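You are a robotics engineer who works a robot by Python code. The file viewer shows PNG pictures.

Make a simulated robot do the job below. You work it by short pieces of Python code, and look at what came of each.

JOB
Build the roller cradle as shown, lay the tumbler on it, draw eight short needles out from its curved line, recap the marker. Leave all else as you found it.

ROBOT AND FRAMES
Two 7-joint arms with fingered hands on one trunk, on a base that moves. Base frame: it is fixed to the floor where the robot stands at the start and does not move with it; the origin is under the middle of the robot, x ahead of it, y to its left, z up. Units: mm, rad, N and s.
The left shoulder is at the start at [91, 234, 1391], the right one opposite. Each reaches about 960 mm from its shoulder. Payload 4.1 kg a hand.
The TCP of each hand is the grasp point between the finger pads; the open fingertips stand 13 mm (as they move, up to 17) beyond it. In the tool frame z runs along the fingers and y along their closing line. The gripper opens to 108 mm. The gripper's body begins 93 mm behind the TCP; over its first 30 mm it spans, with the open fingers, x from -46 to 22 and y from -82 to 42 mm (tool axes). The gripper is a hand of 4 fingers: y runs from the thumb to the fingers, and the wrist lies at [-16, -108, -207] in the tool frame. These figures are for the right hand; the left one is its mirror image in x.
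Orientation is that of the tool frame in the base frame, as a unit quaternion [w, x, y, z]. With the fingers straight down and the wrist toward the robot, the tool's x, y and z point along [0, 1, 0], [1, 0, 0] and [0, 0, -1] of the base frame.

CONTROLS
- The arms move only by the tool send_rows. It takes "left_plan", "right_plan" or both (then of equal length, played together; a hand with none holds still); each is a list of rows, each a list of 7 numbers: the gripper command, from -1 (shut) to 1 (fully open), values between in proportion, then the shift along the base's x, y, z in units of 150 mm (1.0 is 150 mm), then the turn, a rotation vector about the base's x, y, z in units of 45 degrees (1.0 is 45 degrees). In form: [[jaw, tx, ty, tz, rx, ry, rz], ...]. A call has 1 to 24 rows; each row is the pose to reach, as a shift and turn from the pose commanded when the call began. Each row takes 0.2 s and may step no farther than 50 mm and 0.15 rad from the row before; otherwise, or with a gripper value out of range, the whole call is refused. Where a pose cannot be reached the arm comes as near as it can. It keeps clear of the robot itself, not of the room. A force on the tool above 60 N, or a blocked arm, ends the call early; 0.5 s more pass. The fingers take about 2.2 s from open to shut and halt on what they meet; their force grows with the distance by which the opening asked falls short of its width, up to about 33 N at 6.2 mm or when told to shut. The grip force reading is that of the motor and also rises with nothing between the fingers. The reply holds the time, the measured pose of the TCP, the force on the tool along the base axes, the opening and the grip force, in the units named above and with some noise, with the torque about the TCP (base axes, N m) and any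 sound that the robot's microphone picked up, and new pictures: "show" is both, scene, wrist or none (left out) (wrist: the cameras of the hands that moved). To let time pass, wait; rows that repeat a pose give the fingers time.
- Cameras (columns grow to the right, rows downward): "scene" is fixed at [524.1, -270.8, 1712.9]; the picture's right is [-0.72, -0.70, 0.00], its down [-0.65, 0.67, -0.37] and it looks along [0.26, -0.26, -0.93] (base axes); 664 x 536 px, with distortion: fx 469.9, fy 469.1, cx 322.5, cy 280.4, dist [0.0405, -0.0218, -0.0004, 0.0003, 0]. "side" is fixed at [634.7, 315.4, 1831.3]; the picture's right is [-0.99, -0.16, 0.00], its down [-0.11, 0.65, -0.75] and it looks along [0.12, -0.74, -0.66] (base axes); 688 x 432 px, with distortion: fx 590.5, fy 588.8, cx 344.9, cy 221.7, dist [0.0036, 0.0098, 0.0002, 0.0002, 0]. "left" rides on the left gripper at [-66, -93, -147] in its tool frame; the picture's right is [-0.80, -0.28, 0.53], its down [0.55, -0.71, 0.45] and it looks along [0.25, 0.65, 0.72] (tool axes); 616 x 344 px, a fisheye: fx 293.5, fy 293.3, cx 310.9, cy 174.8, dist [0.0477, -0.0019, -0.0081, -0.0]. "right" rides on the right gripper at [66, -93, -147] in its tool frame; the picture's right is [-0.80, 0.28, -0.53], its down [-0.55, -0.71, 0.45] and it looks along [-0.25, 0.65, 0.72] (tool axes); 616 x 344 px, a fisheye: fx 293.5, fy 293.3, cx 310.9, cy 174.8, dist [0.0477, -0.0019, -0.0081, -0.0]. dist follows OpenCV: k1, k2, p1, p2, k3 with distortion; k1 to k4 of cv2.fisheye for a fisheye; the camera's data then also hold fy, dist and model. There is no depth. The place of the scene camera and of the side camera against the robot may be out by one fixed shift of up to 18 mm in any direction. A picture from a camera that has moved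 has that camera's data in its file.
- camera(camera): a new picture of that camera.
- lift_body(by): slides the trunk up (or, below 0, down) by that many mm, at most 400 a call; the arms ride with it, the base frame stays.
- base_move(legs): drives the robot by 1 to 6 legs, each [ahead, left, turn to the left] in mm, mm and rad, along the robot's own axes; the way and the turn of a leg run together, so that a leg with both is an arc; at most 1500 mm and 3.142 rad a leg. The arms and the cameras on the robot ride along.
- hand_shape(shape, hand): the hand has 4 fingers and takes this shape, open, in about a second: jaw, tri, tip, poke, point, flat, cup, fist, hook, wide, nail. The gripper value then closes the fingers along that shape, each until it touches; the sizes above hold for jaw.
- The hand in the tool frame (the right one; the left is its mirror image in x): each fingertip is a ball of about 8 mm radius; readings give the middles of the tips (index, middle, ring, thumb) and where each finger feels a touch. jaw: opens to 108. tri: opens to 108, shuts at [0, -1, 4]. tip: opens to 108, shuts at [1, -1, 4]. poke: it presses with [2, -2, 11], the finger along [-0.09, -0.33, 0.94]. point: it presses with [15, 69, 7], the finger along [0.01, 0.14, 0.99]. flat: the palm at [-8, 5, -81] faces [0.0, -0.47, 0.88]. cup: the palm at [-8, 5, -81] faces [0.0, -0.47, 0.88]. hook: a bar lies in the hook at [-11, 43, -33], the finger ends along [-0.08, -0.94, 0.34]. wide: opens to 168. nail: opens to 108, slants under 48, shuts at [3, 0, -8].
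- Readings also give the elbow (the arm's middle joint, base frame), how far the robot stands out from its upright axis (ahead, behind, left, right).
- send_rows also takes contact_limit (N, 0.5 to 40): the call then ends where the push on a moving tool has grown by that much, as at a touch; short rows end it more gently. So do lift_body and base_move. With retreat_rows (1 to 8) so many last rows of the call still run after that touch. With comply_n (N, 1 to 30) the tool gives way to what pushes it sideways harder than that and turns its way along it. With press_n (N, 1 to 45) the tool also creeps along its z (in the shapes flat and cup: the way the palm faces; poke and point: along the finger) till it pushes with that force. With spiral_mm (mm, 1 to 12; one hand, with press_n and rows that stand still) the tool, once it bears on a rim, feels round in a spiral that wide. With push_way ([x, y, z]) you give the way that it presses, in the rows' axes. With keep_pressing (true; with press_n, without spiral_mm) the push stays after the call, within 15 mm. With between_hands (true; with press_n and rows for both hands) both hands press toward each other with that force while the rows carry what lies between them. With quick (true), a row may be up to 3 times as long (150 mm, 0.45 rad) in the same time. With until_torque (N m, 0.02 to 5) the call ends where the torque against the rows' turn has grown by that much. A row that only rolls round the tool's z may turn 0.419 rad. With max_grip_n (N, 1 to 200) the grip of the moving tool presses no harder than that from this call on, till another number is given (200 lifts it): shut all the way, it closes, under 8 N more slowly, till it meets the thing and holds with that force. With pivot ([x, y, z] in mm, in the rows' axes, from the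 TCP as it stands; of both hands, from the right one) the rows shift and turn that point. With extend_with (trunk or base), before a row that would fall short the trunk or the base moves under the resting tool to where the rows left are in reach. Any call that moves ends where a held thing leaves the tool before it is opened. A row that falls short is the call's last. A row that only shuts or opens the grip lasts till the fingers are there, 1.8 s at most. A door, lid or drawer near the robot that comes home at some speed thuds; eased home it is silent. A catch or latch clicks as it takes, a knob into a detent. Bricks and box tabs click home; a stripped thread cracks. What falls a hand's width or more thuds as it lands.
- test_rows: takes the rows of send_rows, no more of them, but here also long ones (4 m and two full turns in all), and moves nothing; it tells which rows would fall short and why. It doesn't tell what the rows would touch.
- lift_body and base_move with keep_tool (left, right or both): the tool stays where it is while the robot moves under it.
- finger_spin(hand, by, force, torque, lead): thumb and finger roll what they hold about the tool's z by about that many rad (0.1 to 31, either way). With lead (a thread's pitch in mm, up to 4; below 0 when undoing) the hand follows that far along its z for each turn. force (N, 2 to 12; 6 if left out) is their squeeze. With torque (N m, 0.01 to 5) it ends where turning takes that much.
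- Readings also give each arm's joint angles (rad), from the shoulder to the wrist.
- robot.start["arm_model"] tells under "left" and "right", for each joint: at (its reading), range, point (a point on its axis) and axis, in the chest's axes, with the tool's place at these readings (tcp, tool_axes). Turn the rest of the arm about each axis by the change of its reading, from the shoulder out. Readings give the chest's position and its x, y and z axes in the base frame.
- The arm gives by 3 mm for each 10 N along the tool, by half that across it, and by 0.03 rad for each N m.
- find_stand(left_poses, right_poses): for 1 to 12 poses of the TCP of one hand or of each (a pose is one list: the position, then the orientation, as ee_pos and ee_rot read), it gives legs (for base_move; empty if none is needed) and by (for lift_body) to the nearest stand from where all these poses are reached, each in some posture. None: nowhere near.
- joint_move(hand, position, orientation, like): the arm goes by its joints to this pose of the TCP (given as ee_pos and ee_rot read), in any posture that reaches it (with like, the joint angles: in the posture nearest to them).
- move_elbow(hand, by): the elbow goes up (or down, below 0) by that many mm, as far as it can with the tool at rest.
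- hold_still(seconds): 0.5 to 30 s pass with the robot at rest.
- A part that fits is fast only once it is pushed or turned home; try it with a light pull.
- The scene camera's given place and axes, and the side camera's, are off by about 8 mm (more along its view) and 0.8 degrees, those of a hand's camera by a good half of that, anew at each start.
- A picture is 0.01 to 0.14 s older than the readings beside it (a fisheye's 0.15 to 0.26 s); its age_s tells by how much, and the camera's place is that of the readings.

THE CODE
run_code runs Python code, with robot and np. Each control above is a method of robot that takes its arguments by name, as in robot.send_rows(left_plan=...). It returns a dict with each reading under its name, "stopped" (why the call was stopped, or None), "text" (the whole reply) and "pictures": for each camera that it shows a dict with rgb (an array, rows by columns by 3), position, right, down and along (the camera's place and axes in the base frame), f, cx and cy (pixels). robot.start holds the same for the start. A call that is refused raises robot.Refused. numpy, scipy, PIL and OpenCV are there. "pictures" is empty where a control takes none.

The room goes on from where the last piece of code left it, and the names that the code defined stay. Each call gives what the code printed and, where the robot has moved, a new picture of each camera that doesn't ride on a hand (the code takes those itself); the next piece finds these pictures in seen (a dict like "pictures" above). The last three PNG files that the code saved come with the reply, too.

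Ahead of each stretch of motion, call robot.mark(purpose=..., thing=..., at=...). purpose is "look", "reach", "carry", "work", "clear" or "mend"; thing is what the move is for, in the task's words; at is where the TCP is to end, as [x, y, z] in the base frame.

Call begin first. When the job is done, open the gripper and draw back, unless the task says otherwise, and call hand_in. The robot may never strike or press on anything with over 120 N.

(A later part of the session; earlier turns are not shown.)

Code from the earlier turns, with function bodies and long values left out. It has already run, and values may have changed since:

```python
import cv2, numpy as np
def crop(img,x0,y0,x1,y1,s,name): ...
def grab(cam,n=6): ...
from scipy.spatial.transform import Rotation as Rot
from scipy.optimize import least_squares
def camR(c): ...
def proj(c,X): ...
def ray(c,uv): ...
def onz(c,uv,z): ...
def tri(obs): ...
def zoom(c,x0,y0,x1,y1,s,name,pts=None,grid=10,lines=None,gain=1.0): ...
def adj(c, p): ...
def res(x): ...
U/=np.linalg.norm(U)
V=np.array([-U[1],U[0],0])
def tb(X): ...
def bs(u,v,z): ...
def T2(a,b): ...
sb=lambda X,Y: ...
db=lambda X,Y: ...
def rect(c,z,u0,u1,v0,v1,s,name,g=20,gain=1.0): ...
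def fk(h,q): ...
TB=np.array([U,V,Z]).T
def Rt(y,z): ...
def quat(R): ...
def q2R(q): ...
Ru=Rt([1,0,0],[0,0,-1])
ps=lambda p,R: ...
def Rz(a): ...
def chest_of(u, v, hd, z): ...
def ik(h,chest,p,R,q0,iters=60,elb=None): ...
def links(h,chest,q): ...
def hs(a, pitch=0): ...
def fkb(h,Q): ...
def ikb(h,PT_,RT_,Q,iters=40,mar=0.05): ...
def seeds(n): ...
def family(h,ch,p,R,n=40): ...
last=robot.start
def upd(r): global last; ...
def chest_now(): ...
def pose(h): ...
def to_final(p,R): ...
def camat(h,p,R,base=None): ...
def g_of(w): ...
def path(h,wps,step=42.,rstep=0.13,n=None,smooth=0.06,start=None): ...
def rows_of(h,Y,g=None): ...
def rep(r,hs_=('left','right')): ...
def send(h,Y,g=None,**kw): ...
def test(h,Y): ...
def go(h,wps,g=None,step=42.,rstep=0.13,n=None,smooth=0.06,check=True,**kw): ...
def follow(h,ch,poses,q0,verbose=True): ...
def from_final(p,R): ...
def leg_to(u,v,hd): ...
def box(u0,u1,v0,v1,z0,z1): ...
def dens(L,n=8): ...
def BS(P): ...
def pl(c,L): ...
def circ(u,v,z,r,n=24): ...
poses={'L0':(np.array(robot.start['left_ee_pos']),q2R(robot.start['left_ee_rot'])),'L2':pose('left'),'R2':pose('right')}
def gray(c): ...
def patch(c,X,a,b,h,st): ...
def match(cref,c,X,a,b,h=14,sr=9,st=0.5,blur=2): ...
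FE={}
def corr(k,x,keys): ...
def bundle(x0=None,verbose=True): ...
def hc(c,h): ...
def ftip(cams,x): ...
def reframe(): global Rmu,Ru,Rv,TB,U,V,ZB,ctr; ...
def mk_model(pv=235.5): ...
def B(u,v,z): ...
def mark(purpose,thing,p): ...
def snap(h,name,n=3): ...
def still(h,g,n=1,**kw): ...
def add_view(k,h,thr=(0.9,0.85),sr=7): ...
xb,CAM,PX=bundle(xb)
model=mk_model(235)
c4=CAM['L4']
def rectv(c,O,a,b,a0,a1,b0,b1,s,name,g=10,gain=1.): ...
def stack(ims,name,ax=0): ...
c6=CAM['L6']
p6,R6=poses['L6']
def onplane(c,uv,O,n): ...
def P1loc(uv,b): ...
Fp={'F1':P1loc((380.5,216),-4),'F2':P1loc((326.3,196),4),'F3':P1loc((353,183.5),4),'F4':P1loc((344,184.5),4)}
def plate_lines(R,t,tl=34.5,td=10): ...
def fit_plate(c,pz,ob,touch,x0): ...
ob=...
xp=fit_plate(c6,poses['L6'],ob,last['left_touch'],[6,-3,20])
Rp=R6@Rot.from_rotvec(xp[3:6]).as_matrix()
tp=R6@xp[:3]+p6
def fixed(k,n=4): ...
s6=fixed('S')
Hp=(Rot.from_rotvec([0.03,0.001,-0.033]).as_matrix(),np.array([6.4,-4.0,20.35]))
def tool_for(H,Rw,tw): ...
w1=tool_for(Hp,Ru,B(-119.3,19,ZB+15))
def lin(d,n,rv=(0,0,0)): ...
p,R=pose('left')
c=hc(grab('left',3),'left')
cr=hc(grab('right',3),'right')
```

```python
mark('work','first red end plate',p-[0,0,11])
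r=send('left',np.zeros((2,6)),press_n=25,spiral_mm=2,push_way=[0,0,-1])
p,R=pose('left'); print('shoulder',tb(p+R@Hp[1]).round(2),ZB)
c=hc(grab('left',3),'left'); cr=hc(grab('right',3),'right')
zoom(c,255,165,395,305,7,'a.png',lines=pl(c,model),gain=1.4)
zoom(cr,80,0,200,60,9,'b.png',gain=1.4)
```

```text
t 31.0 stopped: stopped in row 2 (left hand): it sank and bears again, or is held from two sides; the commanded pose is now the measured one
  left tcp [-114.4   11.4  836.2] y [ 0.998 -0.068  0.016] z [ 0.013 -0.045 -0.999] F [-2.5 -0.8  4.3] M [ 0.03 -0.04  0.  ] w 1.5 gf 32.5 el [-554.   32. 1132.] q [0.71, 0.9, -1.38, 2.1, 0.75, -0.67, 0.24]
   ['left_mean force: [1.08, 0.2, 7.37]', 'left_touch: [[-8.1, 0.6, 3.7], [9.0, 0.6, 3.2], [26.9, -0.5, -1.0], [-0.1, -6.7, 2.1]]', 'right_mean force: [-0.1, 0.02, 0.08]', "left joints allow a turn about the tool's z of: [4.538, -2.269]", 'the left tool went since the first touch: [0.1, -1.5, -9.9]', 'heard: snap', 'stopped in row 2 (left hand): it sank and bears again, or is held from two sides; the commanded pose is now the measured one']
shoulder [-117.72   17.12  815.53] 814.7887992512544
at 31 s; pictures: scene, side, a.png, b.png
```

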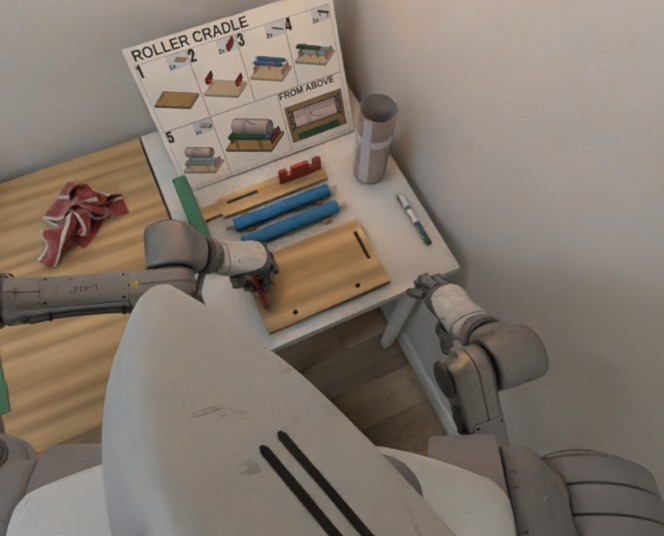

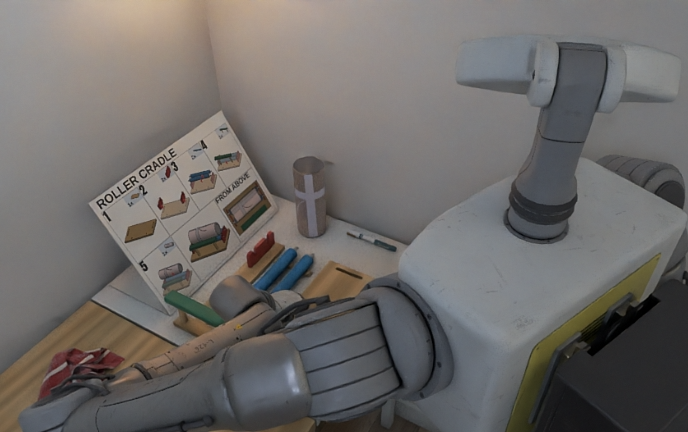

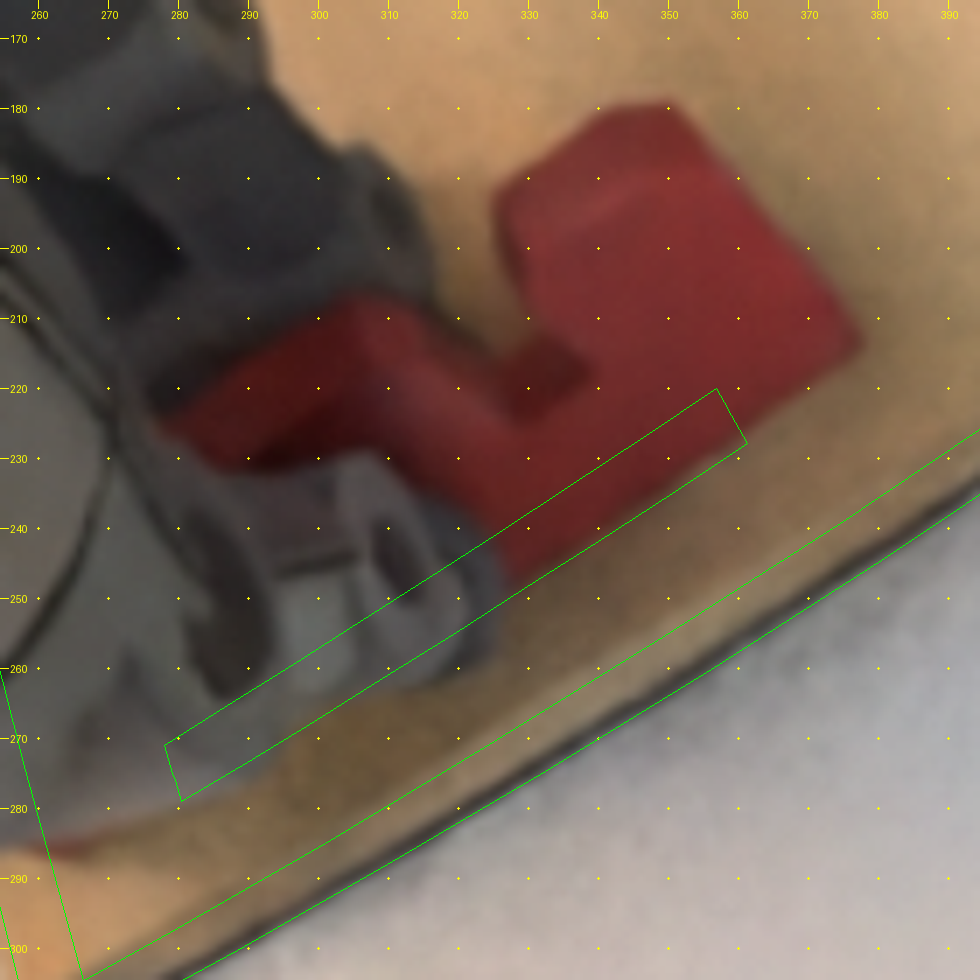

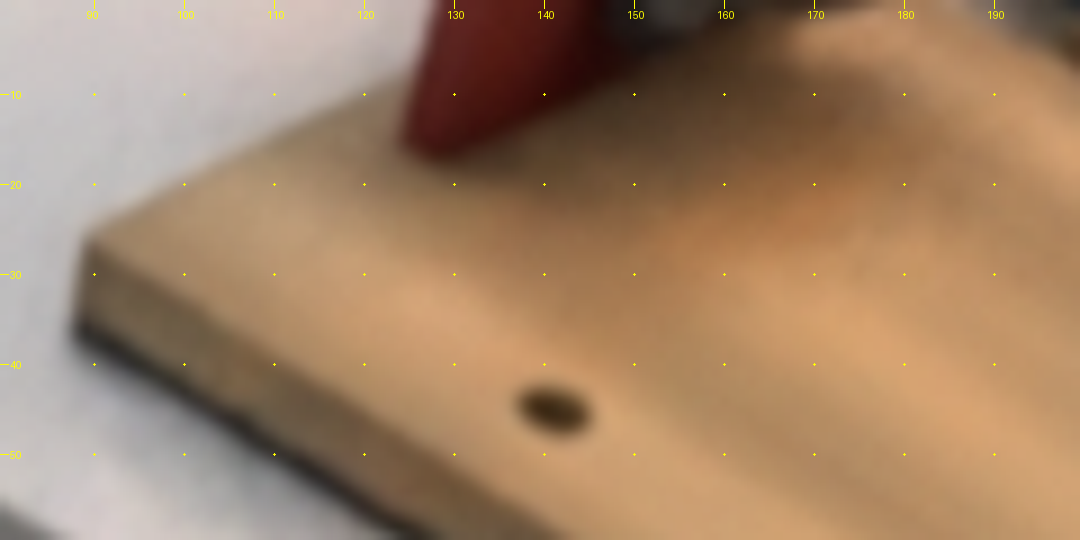

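```python
Y=np.array([[0,0,2,0,0,0]]+[[0,0,3.5,0,0,0]]*3,float)
r=send('left',Y)
cr2=hc(grab('right',3),'right')
zoom(cr2,80,0,200,60,9,'b.png',gain=1.4)
```

```text
t 32.3 stopped: None
  left tcp [-114.1   11.6  838.8] y [ 0.998 -0.066  0.015] z [ 0.013 -0.043 -0.999] F [ 0.5  0.5 -1.2] M [ 0.01 -0.04  0.03] w 0.9 gf 32.8 el [-556.   32. 1135.] q [0.71, 0.91, -1.38, 2.11, 0.74, -0.68, 0.25]
   ['left_mean force: [0.15, -0.48, -0.29]', 'left_touch: [[-9.3, 1.9, 4.7], [9.1, 0.1, 3.0], [27.3, -0.7, -0.7], [0.1, -7.1, 1.7]]', 'right_mean force: [0.02, 0.27, -0.02]', "left joints allow a turn about the tool's z of: [4.538, -2.269]", 'heard: pop']
at 32 s; pictures: scene, side, b.png
```

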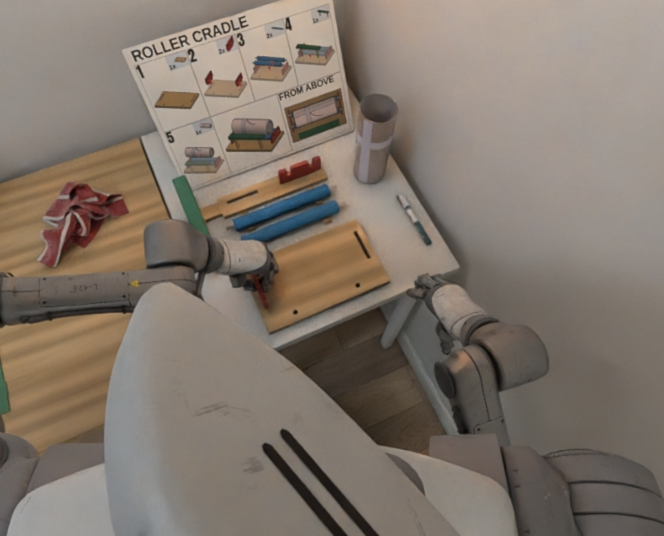

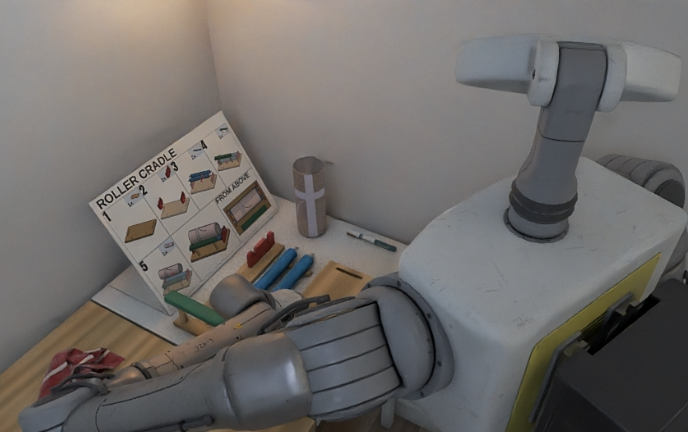

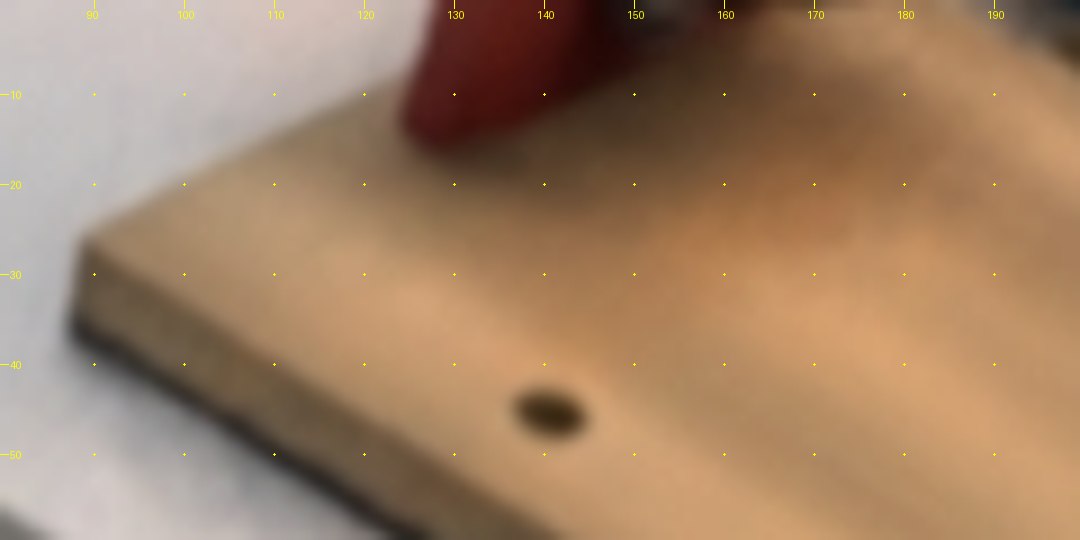

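```python
s7=fixed('S',6); c7=hc(grab('left',3),'left'); p,R=pose('left')
ideal=plate_lines(Ru,B(-119.3,19,ZB+2))
zoom(s7,235,255,285,315,12,'a.png',lines=[proj(s7,l) for l in ideal],gain=1.4)
zoom(c7,255,165,395,305,7,'b.png',lines=[proj(c7,l) for l in ideal],gain=1.4)
zoom(cr2,80,0,200,60,9,'c.png',lines=[proj(cr2,l) for l in ideal]+pl(cr2,model),gain=1.4)
def board_shift(c,ns=('holeL','holeR','slotRf','slotRn'),ref=None):
    out={}
    for n in ns:
        m=match(CAM['S0'],c,PX[n],U,V,h=9,sr=8)
        if m and m[1]>0.8: out[n]=(tb(onz(c,m[0],ZB))-tb(PX[n]))[:2].round(2).tolist()
    return out
print(board_shift(s7)); print(board_shift(c7))
```

```text
{'holeL': [0.32, 0.03], 'holeR': [0.39, -0.05], 'slotRf': [0.21, 0.15], 'slotRn': [0.25, 0.03]}
{'holeL': [1.79, -0.18], 'holeR': [1.15, 0.18], 'slotRn': [2.25, 0.56]}
at 32 s; pictures: a.png, b.png, c.png
```

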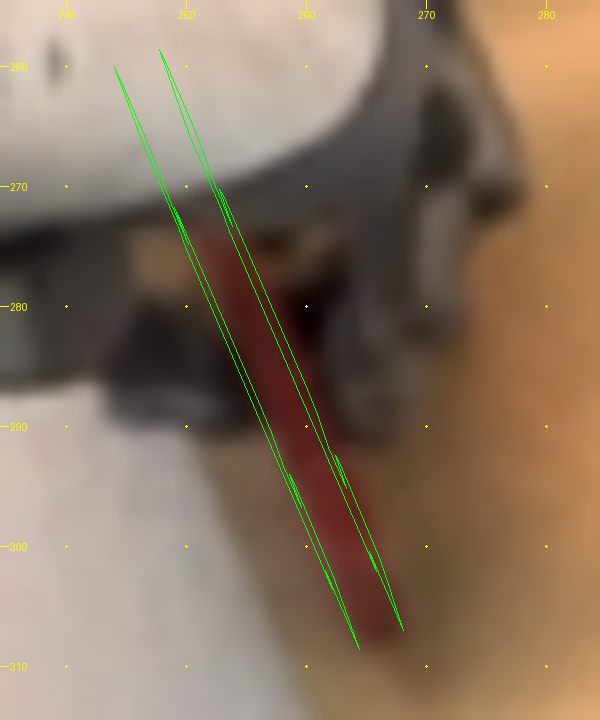

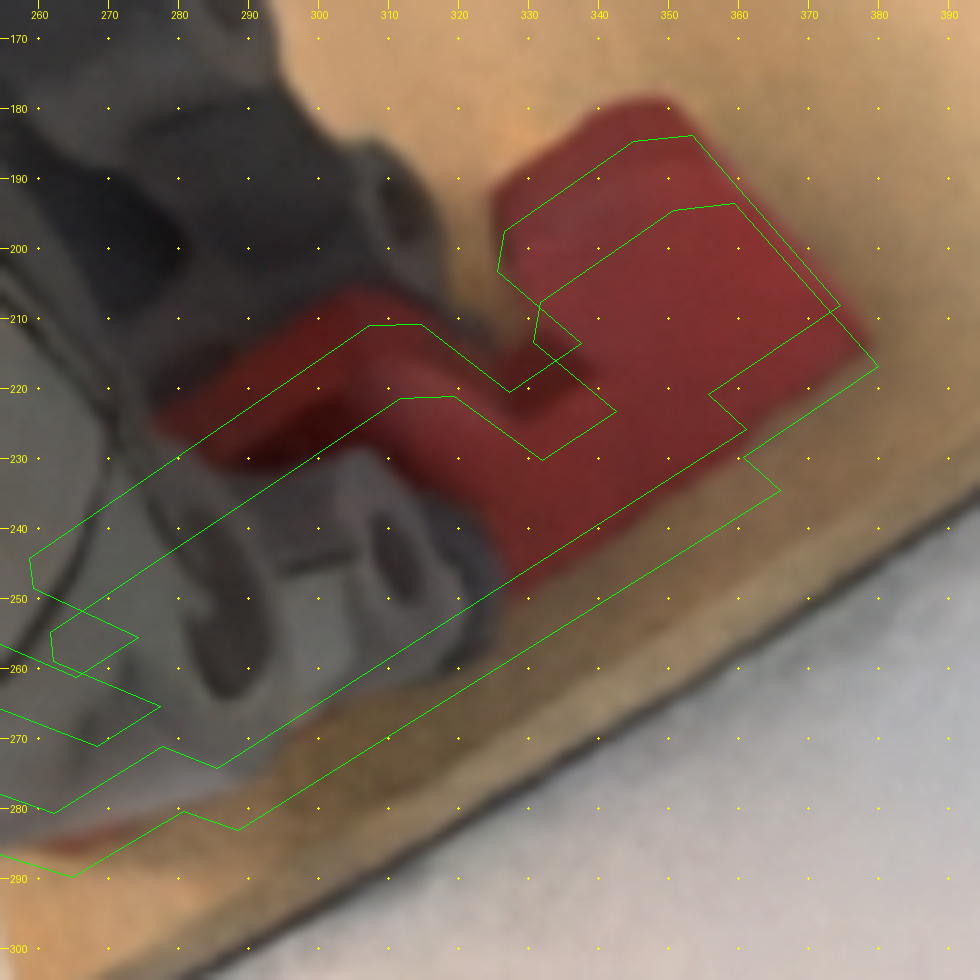

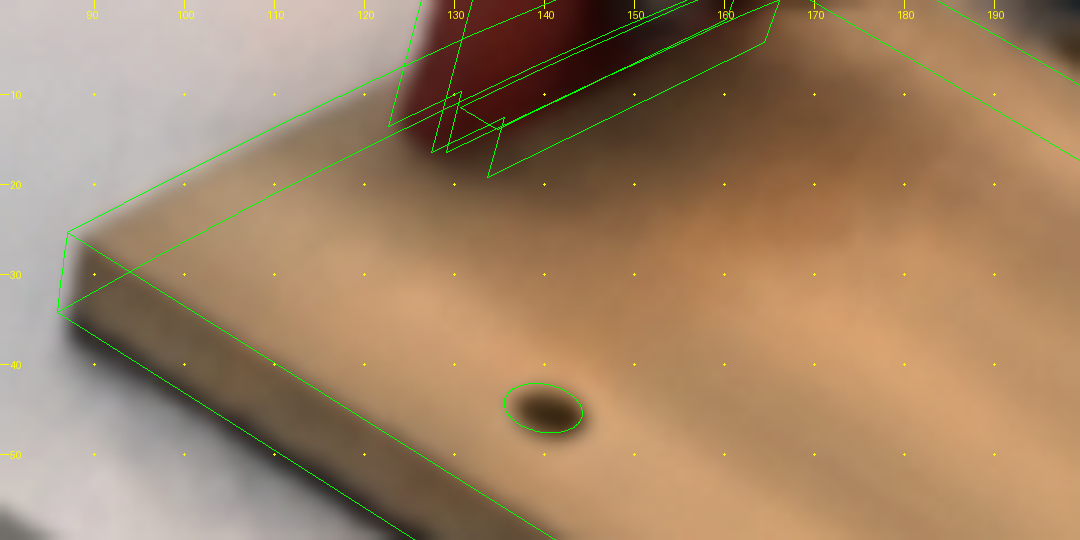

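```python
p,R=pose('left'); pseat=p-[0,0,2.0]
mark('mend','first red end plate',pseat)
Y=np.array([[0,0,z,0,0,0] for z in (3,7,10.5,11,9,6)],float)
r=send('left',Y)
r=send('left',lin((0,0,-9),6),contact_limit=12)
```

```text
t 34.0 stopped: None
  left tcp [-113.9   12.4  844.3] y [ 0.998 -0.066  0.015] z [ 0.013 -0.043 -0.999] F [ 0.9 -0.7 -0.1] M [ 0.   -0.03  0.07] w 0.8 gf 32.5 el [-557.   31. 1137.] q [0.72, 0.91, -1.38, 2.12, 0.76, -0.68, 0.25]
   ['left_touch: [[-10.4, 2.0, 5.1], [9.3, 0.6, 3.4], [27.2, -0.8, -0.6], [-0.4, -7.5, 1.5]]', "left joints allow a turn about the tool's z of: [4.538, -2.269]"]
t 35.7 stopped: None
  left tcp [-114.    13.   837.9] y [ 0.998 -0.068  0.015] z [ 0.012 -0.043 -0.999] F [-1.2 -0.8  2.5] M [ 0.03 -0.02  0.02] w 1.6 gf 33.1 el [-551.   29. 1135.] q [0.71, 0.9, -1.38, 2.1, 0.74, -0.68, 0.24]
   ['left_touch: [[-6.9, 2.2, 4.6], [9.0, 0.2, 2.8], [27.4, -1.9, -0.3], [0.0, -7.1, 2.0]]', "left joints allow a turn about the tool's z of: [4.538, -2.269]", 'heard: snap']
at 36 s; pictures: scene, side
```

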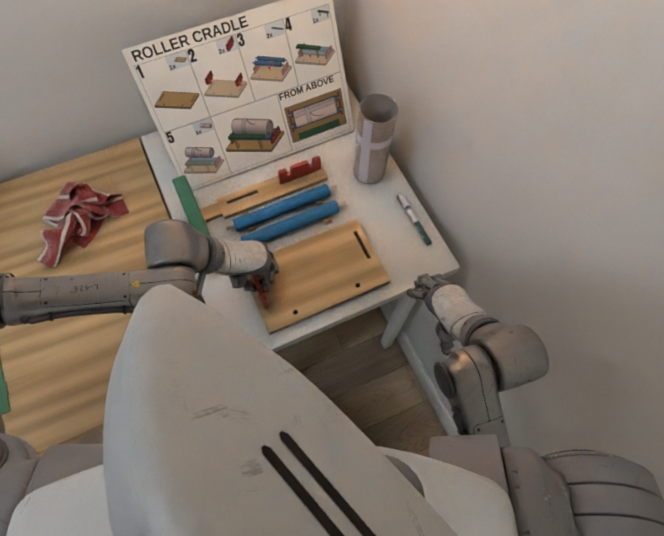

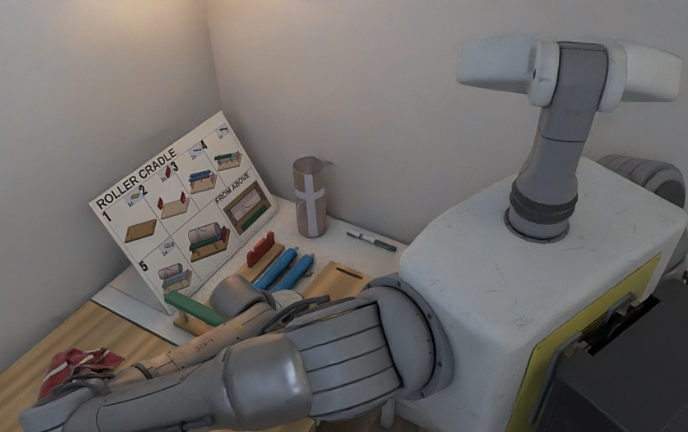

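```python
r=send('left',np.zeros((6,6)),press_n=22,push_way=[0,0,-1])
r=upd(robot.hold_still(seconds=0.5)); rep(r,('left',))
```

```text
t 37.4 stopped: None
  left tcp [-113.8   11.7  835. ] y [ 0.997 -0.068  0.018] z [ 0.016 -0.038 -0.999] F [-5.1 -1.2 20.6] M [-0.01  0.09  0.08] w 1.4 gf 33.2 el [-554.   32. 1132.] q [0.71, 0.9, -1.38, 2.09, 0.74, -0.67, 0.24]
   ['left_mean force: [0.86, 5.02, 18.69]', 'left_touch: [[-9.3, 0.6, 3.5], [8.9, 0.3, 2.7], [26.9, -0.6, -1.2], [0.9, -6.7, 1.9]]', 'right_mean force: [0.06, -0.11, -0.12]', "left joints allow a turn about the tool's z of: [4.363, -2.269]"]
t 37.9 stopped: None
  left tcp [-113.7   11.8  835. ] y [ 0.997 -0.068  0.018] z [ 0.016 -0.038 -0.999] F [-6.  -0.4 21.8] M [0.02 0.11 0.04] w 1.4 gf 33.4 el [-554.   32. 1132.] q [0.71, 0.9, -1.38, 2.09, 0.74, -0.67, 0.24]
   ['left_mean force: [1.38, 5.67, 21.58]', 'left_touch: [[-8.5, 1.1, 3.5], [9.1, 0.0, 3.0], [27.4, -1.2, -0.7], [0.7, -6.6, 1.8]]', 'right_mean force: [-0.37, -0.16, -0.31]']
at 38 s; pictures: scene, side
```

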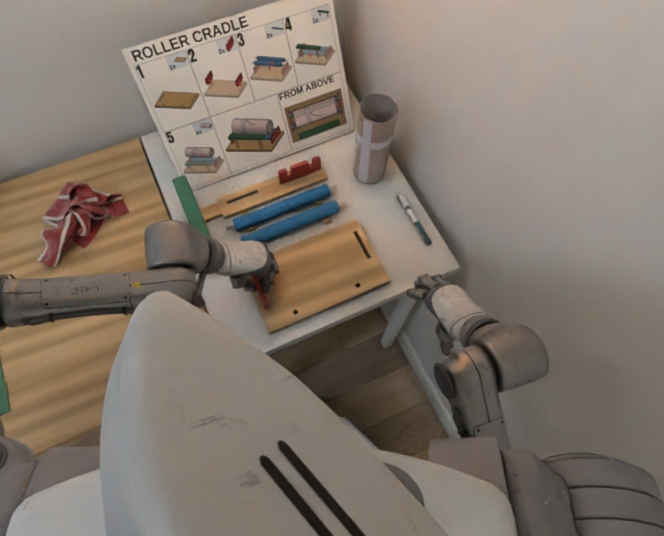

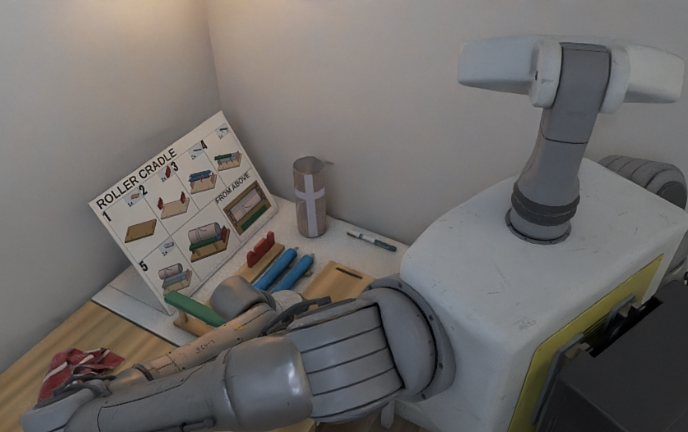

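```python
def mf(r,h): return TB.T@np.array(r[h+'_mean force'])
def ease(h,dz):
    rows=rows_of(h,np.array([[0,0,dz,0,0,0]]*4,float)); r=upd(robot.send_rows(**{h+'_plan':rows}))
    f=mf(r,h); print('dz',round(dz,1),'z',r[h+'_ee_pos'][2],'F',f.round(2),(TB.T@np.array(r[h+'_force'])).round(1),r.get('heard'),r['stopped']); return f,r
mark('work','first red end plate',pose('left')[0]+[0,0,3])
f,r=ease('left',6.0)
for i in range(4):
    if f[2]<-1.0 or r.get('heard'): break
    f,r=ease('left',float(np.clip((f[2]+1.3)/3.0,0.5,3)))
```

```text
dz 6.0 z 837.1 F [-3.3  -1.85  8.16] [-2.7 -1.7  7.5] None None
dz 3.0 z 837.3 F [-0.37 -0.35  2.42] [-0.4 -0.1  1.9] pop None
at 41 s; pictures: scene, side
```

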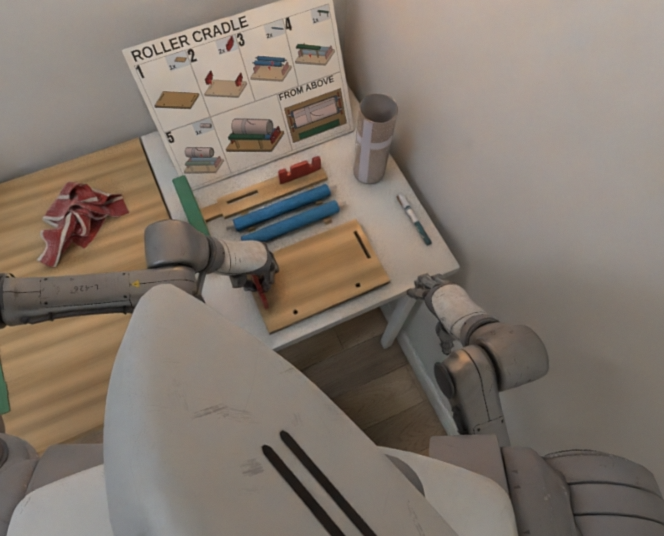

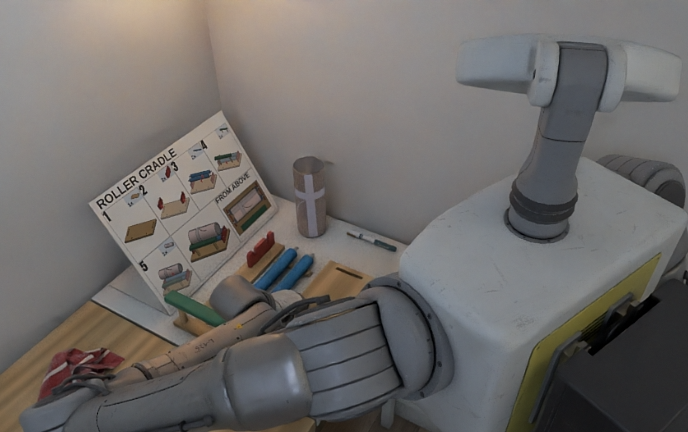

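```python
s8=fixed('S',6); c8=hc(grab('left',4),'left'); r8=hc(grab('right',4),'right'); p8,R8=pose('left')
def refine(c,ns=('holeL','holeR','slotRf','slotRn'),cards=False,sp=0.6,sr_=0.002):
    ob=[]
    for n in list(ns)+([k for k in PX if FE[k][3]=='card'] if cards else []):
        X,a,b,kind=FE[n]; m=match(CAM['S0'],c,PX[n],a,b,h=14 if kind=='card' else 9,sr=7)
        if m and m[1]>(0.9 if kind=='card' else 0.8): ob.append((PX[n],m[0]))
    if not ob: return c
    X=np.array([o[0] for o in ob]); uv=np.array([o[1] for o in ob])
    s=least_squares(lambda x:np.r_[((proj(adj(c,x),X)-uv)/0.25).ravel(),x[:3]/sp,x[3:]/sr_],np.zeros(6),loss='soft_l1')
    print('refine',len(ob),s.x.round(4)); return adj(c,s.x)
c8=refine(c8); r8=refine(r8,cards=True)
ideal=plate_lines(Ru,B(-119.1,19,ZB))
zoom(s8,240,265,275,315,16,'a.png',lines=[proj(s8,l) for l in ideal],gain=1.4,grid=5)
zoom(c8,255,165,395,305,8,'b.png',lines=[proj(c8,l) for l in ideal]+pl(c8,model[12:18]),gain=1.4)
zoom(r8,80,0,180,55,12,'c.png',lines=[proj(r8,l) for l in ideal]+pl(r8,model),gain=1.4)
print(last['left_touch'],last['left_moment'])
```

```text
refine 3 [ 1.0124  0.7976 -0.1571 -0.0001  0.003   0.0012]
refine 9 [-1.3729 -0.4815 -0.2708 -0.0001 -0.0008  0.0012]
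[[-9.0, 1.6, 4.8], [9.8, -0.4, 2.7], [26.8, -0.8, -1.4], [0.0, -7.3, 2.1]] [-0.01, -0.06, 0.04]
at 41 s; pictures: a.png, b.png, c.png
```

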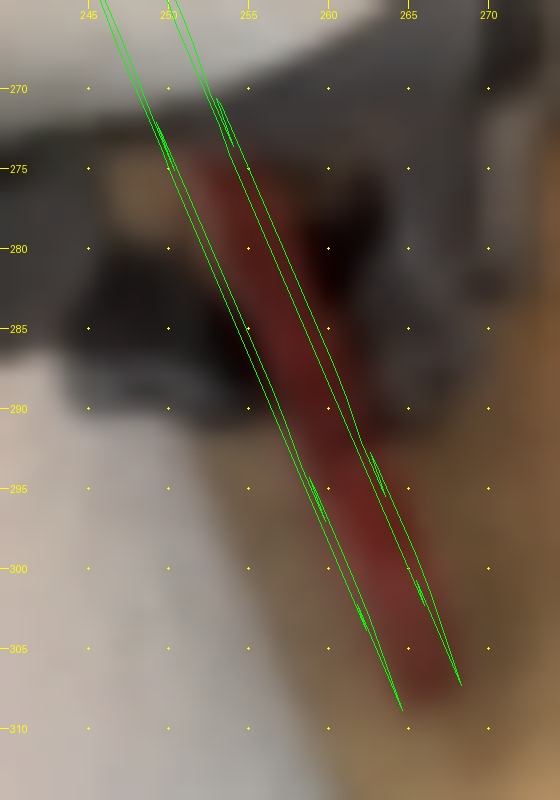

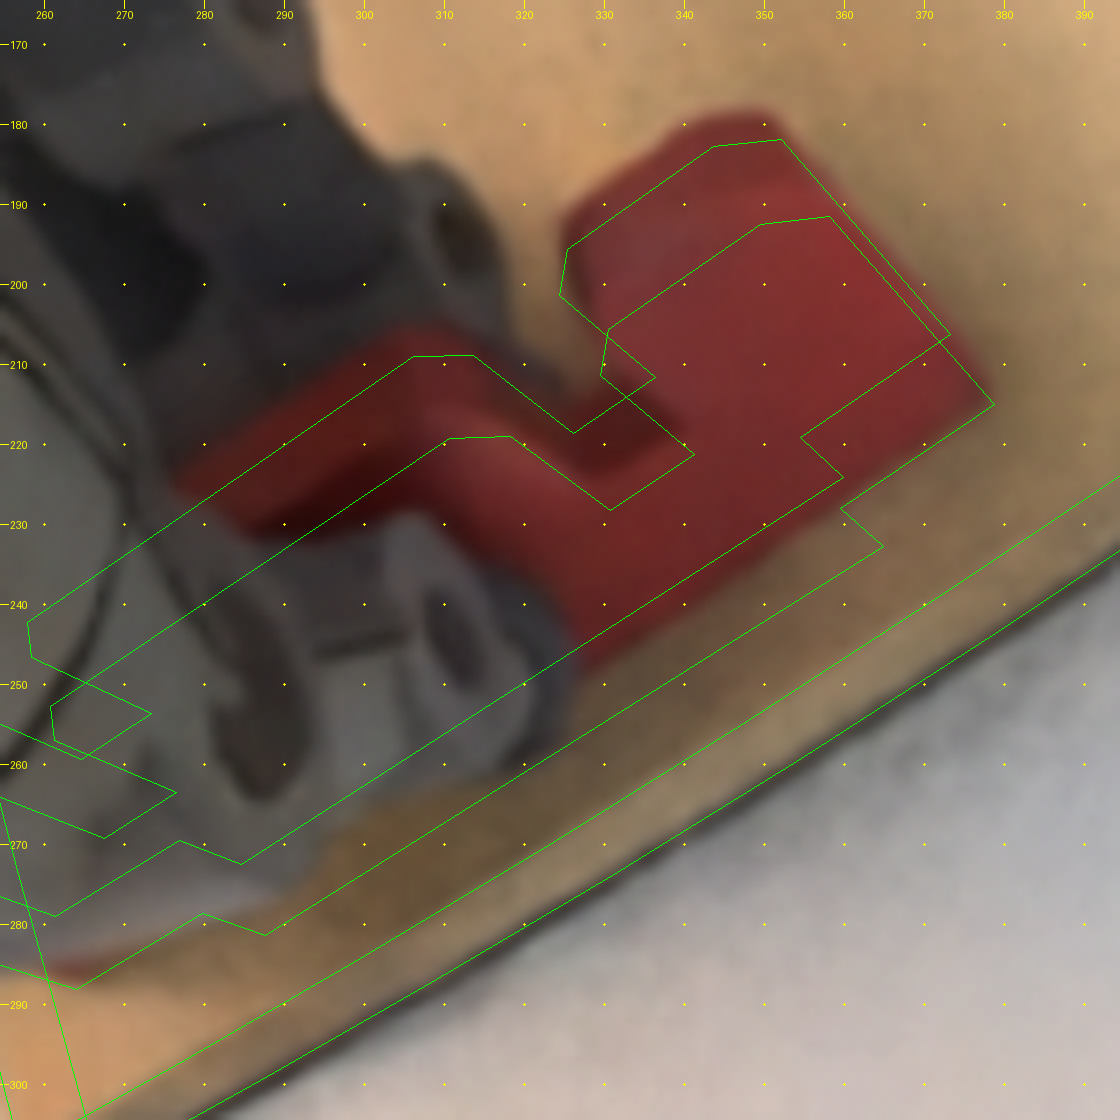

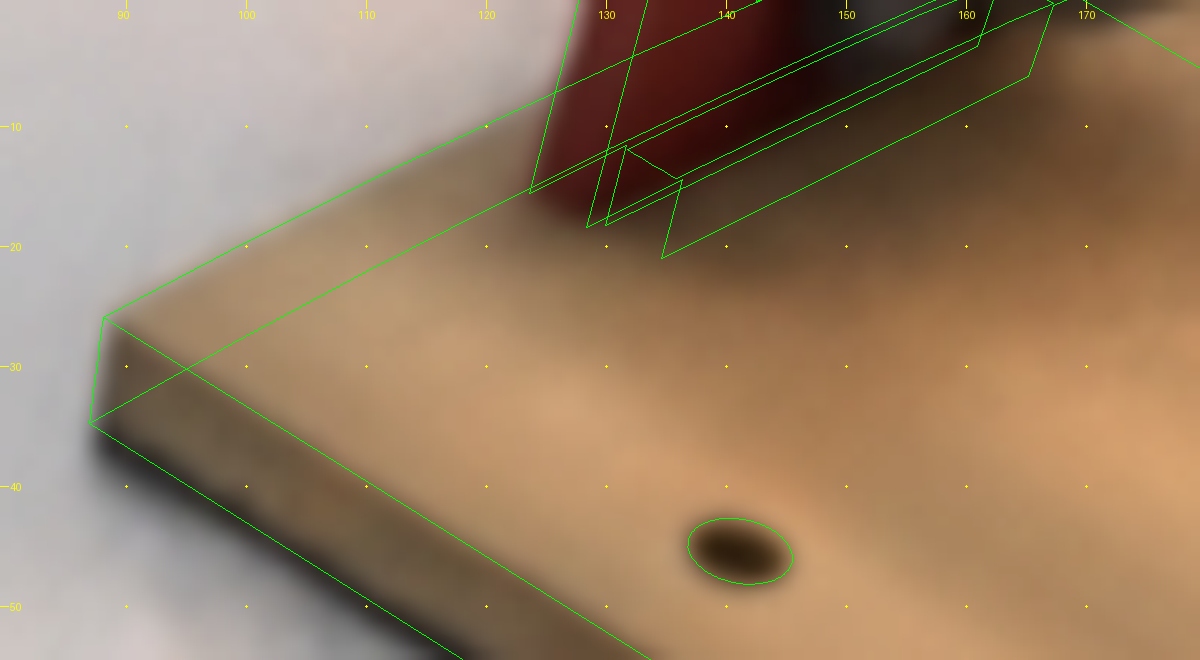

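```python
M=dict(Fp); M.update(F1=[-50,-4,0],F1b=[-50,4,0],n1=[-22,-4,-20],n2=[-30,-4,-20],sh2=[50,-4,0])
ob8=[(c8,'F1',(378.7,213.7),.5),(c8,'F2',(324.2,192),.5),(c8,'F3',(351.2,178.3),.5),(c8,'F4',(342,178.5),.8),(c8,'n1',(329.3,224.8),.8),(c8,'n2',(339.3,217.6),.8),(c8,'sh2',(263,286.3),.8),(r8,'F1',(123.8,15.3),.5),(r8,'F1b',(128.5,18.2),.5)]
img=s8['rgb'].astype(float); red=np.clip(img[...,0]/(img[...,1]+8)-1.45,0,None)
cl=[]
for row in list(range(276,288,2))+list(range(292,305,2)):
    x0=int(254.9+(row-277)*0.39); xs=np.arange(x0-4,x0+5); w=red[row,xs]; cl.append(((xs*w).sum()/w.sum(),row))
cl=np.array(cl); print(cl.round(2).tolist())
def wres(x):
    Rw=Rot.from_rotvec(TB@x[3:6]).as_matrix()@Ru; t=B(-119.1+x[0],19+x[1],ZB+x[2]); r=[]
    for c,k,uv,s in ob8: r+=list((proj(c,Rw@np.array(M[k])+t)[0]-uv)/s)
    L=proj(s8,np.array([[-50,0,-32],[50,0,-32]])@Rw.T+t); d=L[1]-L[0]; d/=np.linalg.norm(d)
    r+=list(((cl-L[0])@[d[1],-d[0]])/0.6)
    for a in(-35,35): r.append((tb(Rw@np.array([a,0,5])+t)[0]+119.1)/0.5)
    return np.array(r)
s=least_squares(wres,np.zeros(6)); print(s.x.round(3),s.cost,np.sqrt(np.diag(np.linalg.inv(s.jac.T@s.jac))).round(3))
Rw=Rot.from_rotvec(TB@s.x[3:6]).as_matrix()@Ru; tw=B(-119.1+s.x[0],19+s.x[1],ZB+s.x[2])
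Hp=(R8.T@Rw,R8.T@(tw-p8)); print(Rot.from_matrix(Hp[0]).as_rotvec().round(3),Hp[1].round(2))
w=tool_for(Hp,Ru,B(-119.1,19,ZB)); print(tb(w[0]).round(1),(TB.T@w[1]).round(3),tb(p8).round(1))
```

```text
[[254.33, 276.0], [255.36, 278.0], [256.35, 280.0], [257.46, 282.0], [257.63, 284.0], [258.19, 286.0], [260.73, 292.0], [261.63, 294.0], [262.52, 296.0], [263.26, 298.0], [264.01, 300.0], [264.51, 302.0], [265.26, 304.0]]
[ 0.522 -0.515  1.327  0.     0.042 -0.006] 9.710785630623233 [0.235 0.213 0.383 0.006 0.01  0.005]
[ 0.056  0.041 -0.064] [ 7.35 -6.12 20.8 ]
[-114.6   12.2  836.2] [[ 0.065  0.996  0.055]
 [ 0.997 -0.063 -0.043]
 [-0.039  0.057 -0.998]] [-113.2   11.6  837.3]
at 41 s; pictures: none, as the robot has not moved
```

```python
mark('mend','first red end plate',w[0])
p,R=pose('left'); d=w[0]-p; rv=Rot.from_matrix(w[1]@R.T).as_rotvec(); d[2]=0
Y=np.array([np.r_[d*k+[0,0,z],rv*k] for k,z in ((0.2,4),(0.6,9),(1,11.5),(1,11),(1,8),(1,5),(1,3))])
r=send('left',Y)
r=send('left',lin((0,0,-7),6),contact_limit=12)
r=upd(robot.hold_still(seconds=0.5)); rep(r,('left',)); print(mf(r,'left').round(2))
```

```text
t 42.4 stopped: None
  left tcp [-115.1   12.8  839. ] y [ 0.997 -0.059  0.057] z [ 0.055 -0.04  -0.998] F [ 0.3 -0.7  0. ] M [-0.01 -0.03 -0.02] w 1.3 gf 33.3 el [-562.   25. 1130.] q [0.68, 0.92, -1.36, 2.11, 0.72, -0.64, 0.24]
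   ['left_touch: [[-9.1, 1.5, 4.0], [10.2, 0.2, 3.0], [27.3, -1.3, -1.1], [-0.2, -7.2, 2.8]]', "left joints allow a turn about the tool's z of: [4.538, -2.269]"]
t 44.6 stopped: stopped in row 6 (left hand): the force on the tool changed by as much as was asked; the commanded pose now lies on the row's line, as far along as the tool got
  left tcp [-114.9   12.7  836.8] y [ 0.997 -0.059  0.053] z [ 0.05  -0.039 -0.998] F [ 0.3 -0.7  0.4] M [-0.01  0.04 -0.01] w 1.4 gf 32.6 el [-565.   22. 1130.] q [0.68, 0.91, -1.36, 2.1, 0.72, -0.64, 0.24]
   ['left_touch: [[-8.8, 1.9, 4.0], [10.4, 0.5, 2.4], [27.1, -0.6, -0.4], [-0.1, -6.7, 1.2]]', "left joints allow a turn about the tool's z of: [4.538, -2.269]", 'heard: snap', "stopped in row 6 (left hand): the force on the tool changed by as much as was asked; the commanded pose now lies on the row's line, as far along as the tool got"]
t 45.1 stopped: None
  left tcp [-114.9   12.7  836.8] y [ 0.997 -0.057  0.055] z [ 0.053 -0.04  -0.998] F [ 0.5 -0.9  0.9] M [ 0.   -0.01 -0.02] w 1.4 gf 33.2 el [-565.   22. 1130.] q [0.68, 0.91, -1.36, 2.1, 0.72, -0.63, 0.24]
   ['left_mean force: [-0.78, -0.73, 0.78]', 'left_touch: [[-9.2, 1.4, 3.7], [9.7, 0.4, 2.9], [26.9, -1.3, -1.4], [-0.9, -6.7, 2.2]]', 'right_mean force: [-0.1, 0.09, -0.19]']
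[ 0.96 -0.47  0.78]
at 45 s; pictures: scene, side
```

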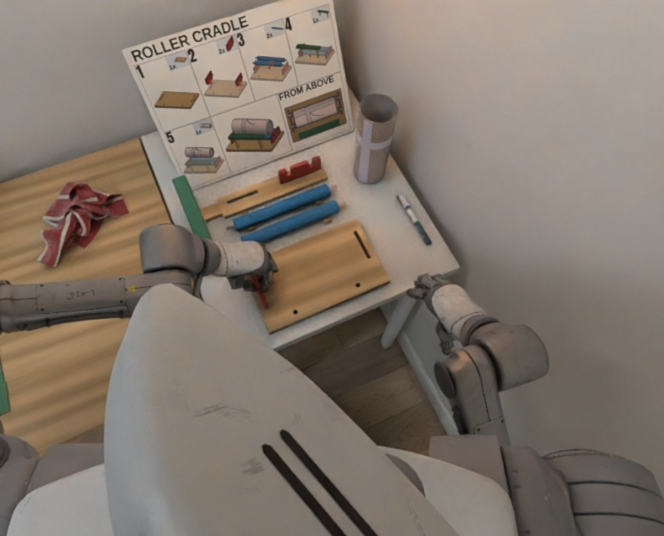

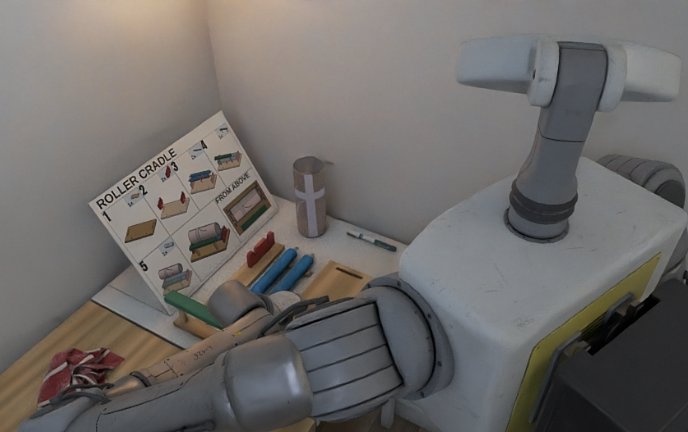

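```python
mark('work','first red end plate',pose('left')[0]+[0,0,1])
f,r=ease('left',1.3)
```

```text
dz 1.3 z 836.9 F [ 1.39  0.49 -0.45] [ 1.1 -0.3 -1. ] None None
at 46 s; pictures: scene, side
```

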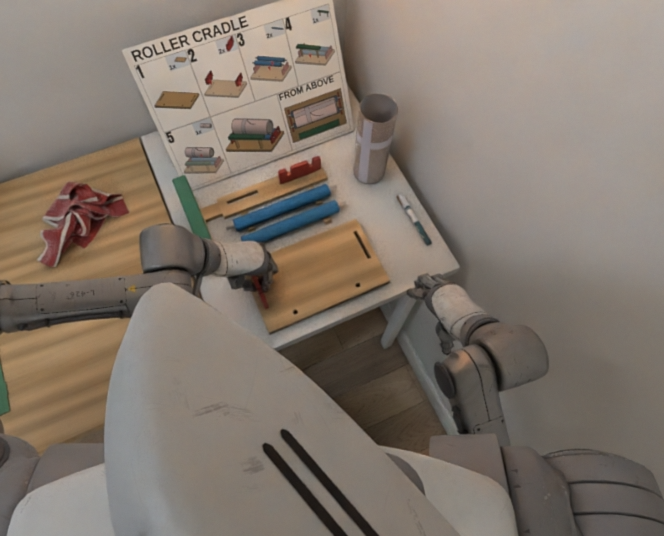

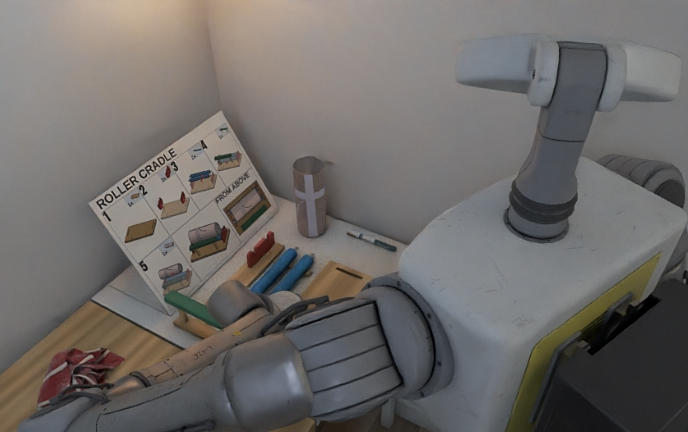

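```python
f,r=ease('left',1.0)
```

```text
dz 1.0 z 837.6 F [ 1.24 -0.09 -3.58] [ 1.5 -0.4 -3.5] None None
at 48 s; pictures: scene, side
```

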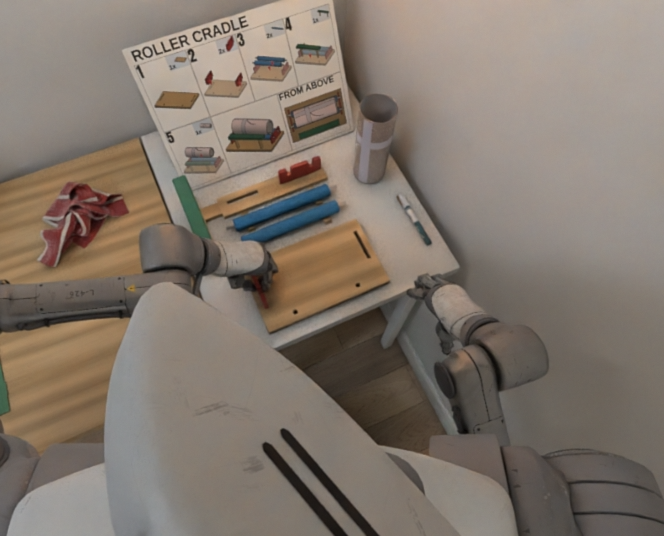

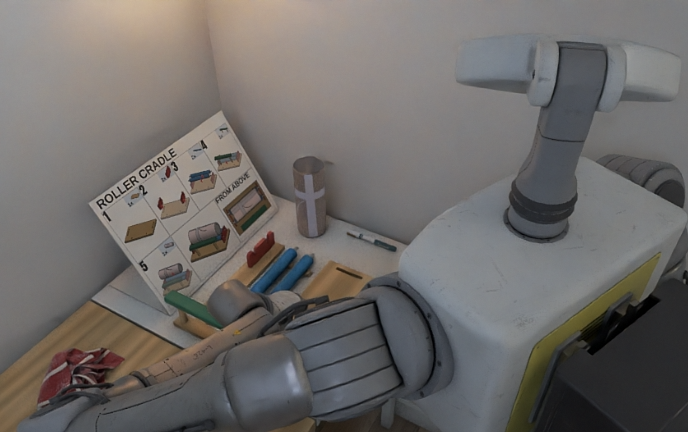

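```python
Href=hc(grab('left',4),'left'); Hpose=pose('left')
p,R=pose('left')
Hp=(R.T@Ru,R.T@(B(-119.1,19,ZB)-(p-[0,0,.8]))); print(Rot.from_matrix(Hp[0]).as_rotvec().round(3),Hp[1].round(2))
mark('clear','first red end plate',p+[0,0,50])
r=send('left',np.array([[0,0,-1.6,0,0,0]]*2,float),[-1,g_of(36)])
print(r['left_fingertips'])
```

```text
[ 0.054  0.039 -0.059] [ 6.73 -6.76 21.44]
t 49.5 stopped: None
  left tcp [-115.6   13.4  838.4] y [ 0.997 -0.057  0.057] z [ 0.055 -0.042 -0.998] F [ 0.4  0.7 -0.9] M [-0.    0.03  0.02] w 35.1 gf 0.0 el [-565.   25. 1129.] q [0.68, 0.92, -1.36, 2.1, 0.72, -0.64, 0.24]
   ["left joints allow a turn about the tool's z of: [4.538, -2.269]", 'heard: pop']
[[-8.8, 26.4, 3.8], [8.5, 26.2, 4.4], [26.6, 26.6, 1.4], [1.1, -26.9, 2.7]]
at 50 s; pictures: scene, side
```

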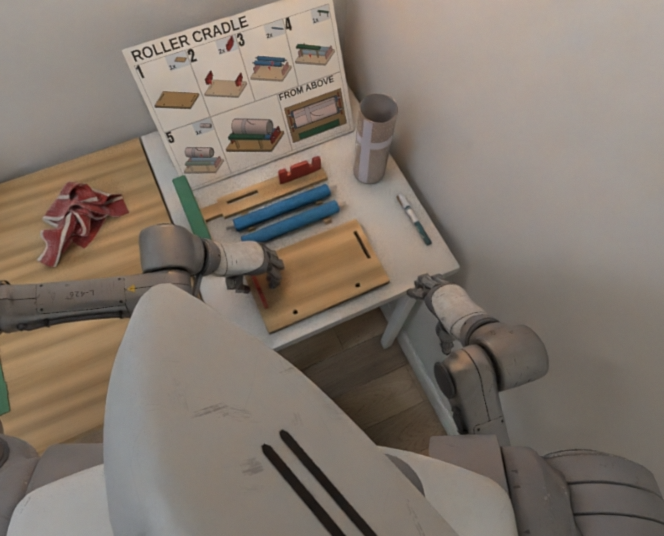

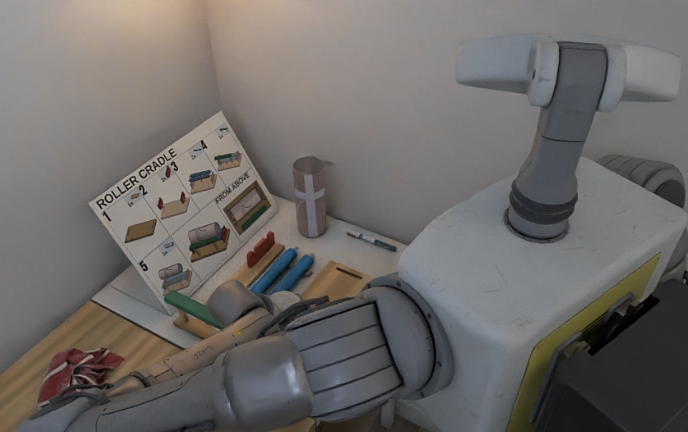

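```python
Hl=(Rot.from_rotvec([0.02,0.0,-0.02]).as_matrix(),np.array([6.5,-1.8,21.0]))
w=tool_for(Hl,Ru,B(-119.1,19,ZB)); mark('mend','first red end plate',w[0])
r=go('left',[w],g=[g_of(26),g_of(20),g_of(16)],n=3,check=False)
r=still('left',-1.0,1,max_grip_n=10); print(r['left_fingertips'])
r=upd(robot.hold_still(seconds=0.5)); print(mf(r,'left').round(2),r['left_moment'],r['left_gripper_force'])
```

```text
t 50.7 stopped: None
  left tcp [-117.4   12.3  835.2] y [ 1.    -0.022  0.02 ] z [ 0.02   0.003 -1.   ] F [-0.1  0.4 -0.3] M [ 0.03 -0.01  0.  ] w 19.3 gf 0.0 el [-563.   15. 1116.] q [0.64, 0.89, -1.34, 2.12, 0.61, -0.72, 0.3]
   ["left joints allow a turn about the tool's z of: [4.538, -2.269]"]
t 51.4 stopped: None
  left tcp [-117.1   12.3  835.3] y [ 1.    -0.022  0.02 ] z [ 0.02   0.003 -1.   ] F [ 1.5 -0.4  0.1] M [-0.    0.01 -0.02] w 12.6 gf 1.4 el [-563.   15. 1116.] q [0.64, 0.89, -1.34, 2.12, 0.61, -0.72, 0.3]
   ['left_mean force: [0.09, 0.07, 0.39]', 'left_touch: [-, [8.3, 2.0, 4.3], [27.6, 0.8, 0.4], -]', 'right_mean force: [-0.13, 0.12, 0.15]', "left joints allow a turn about the tool's z of: [4.538, -2.269]"]
[[-8.8, 15.3, 4.1], [9.9, 7.4, 4.7], [27.9, 7.3, 1.4], [0.5, -16.7, 3.0]]
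[ 0.27 -0.06 -0.37] [-0.02, 0.03, -0.12] 9.5
at 52 s; pictures: scene, side
```

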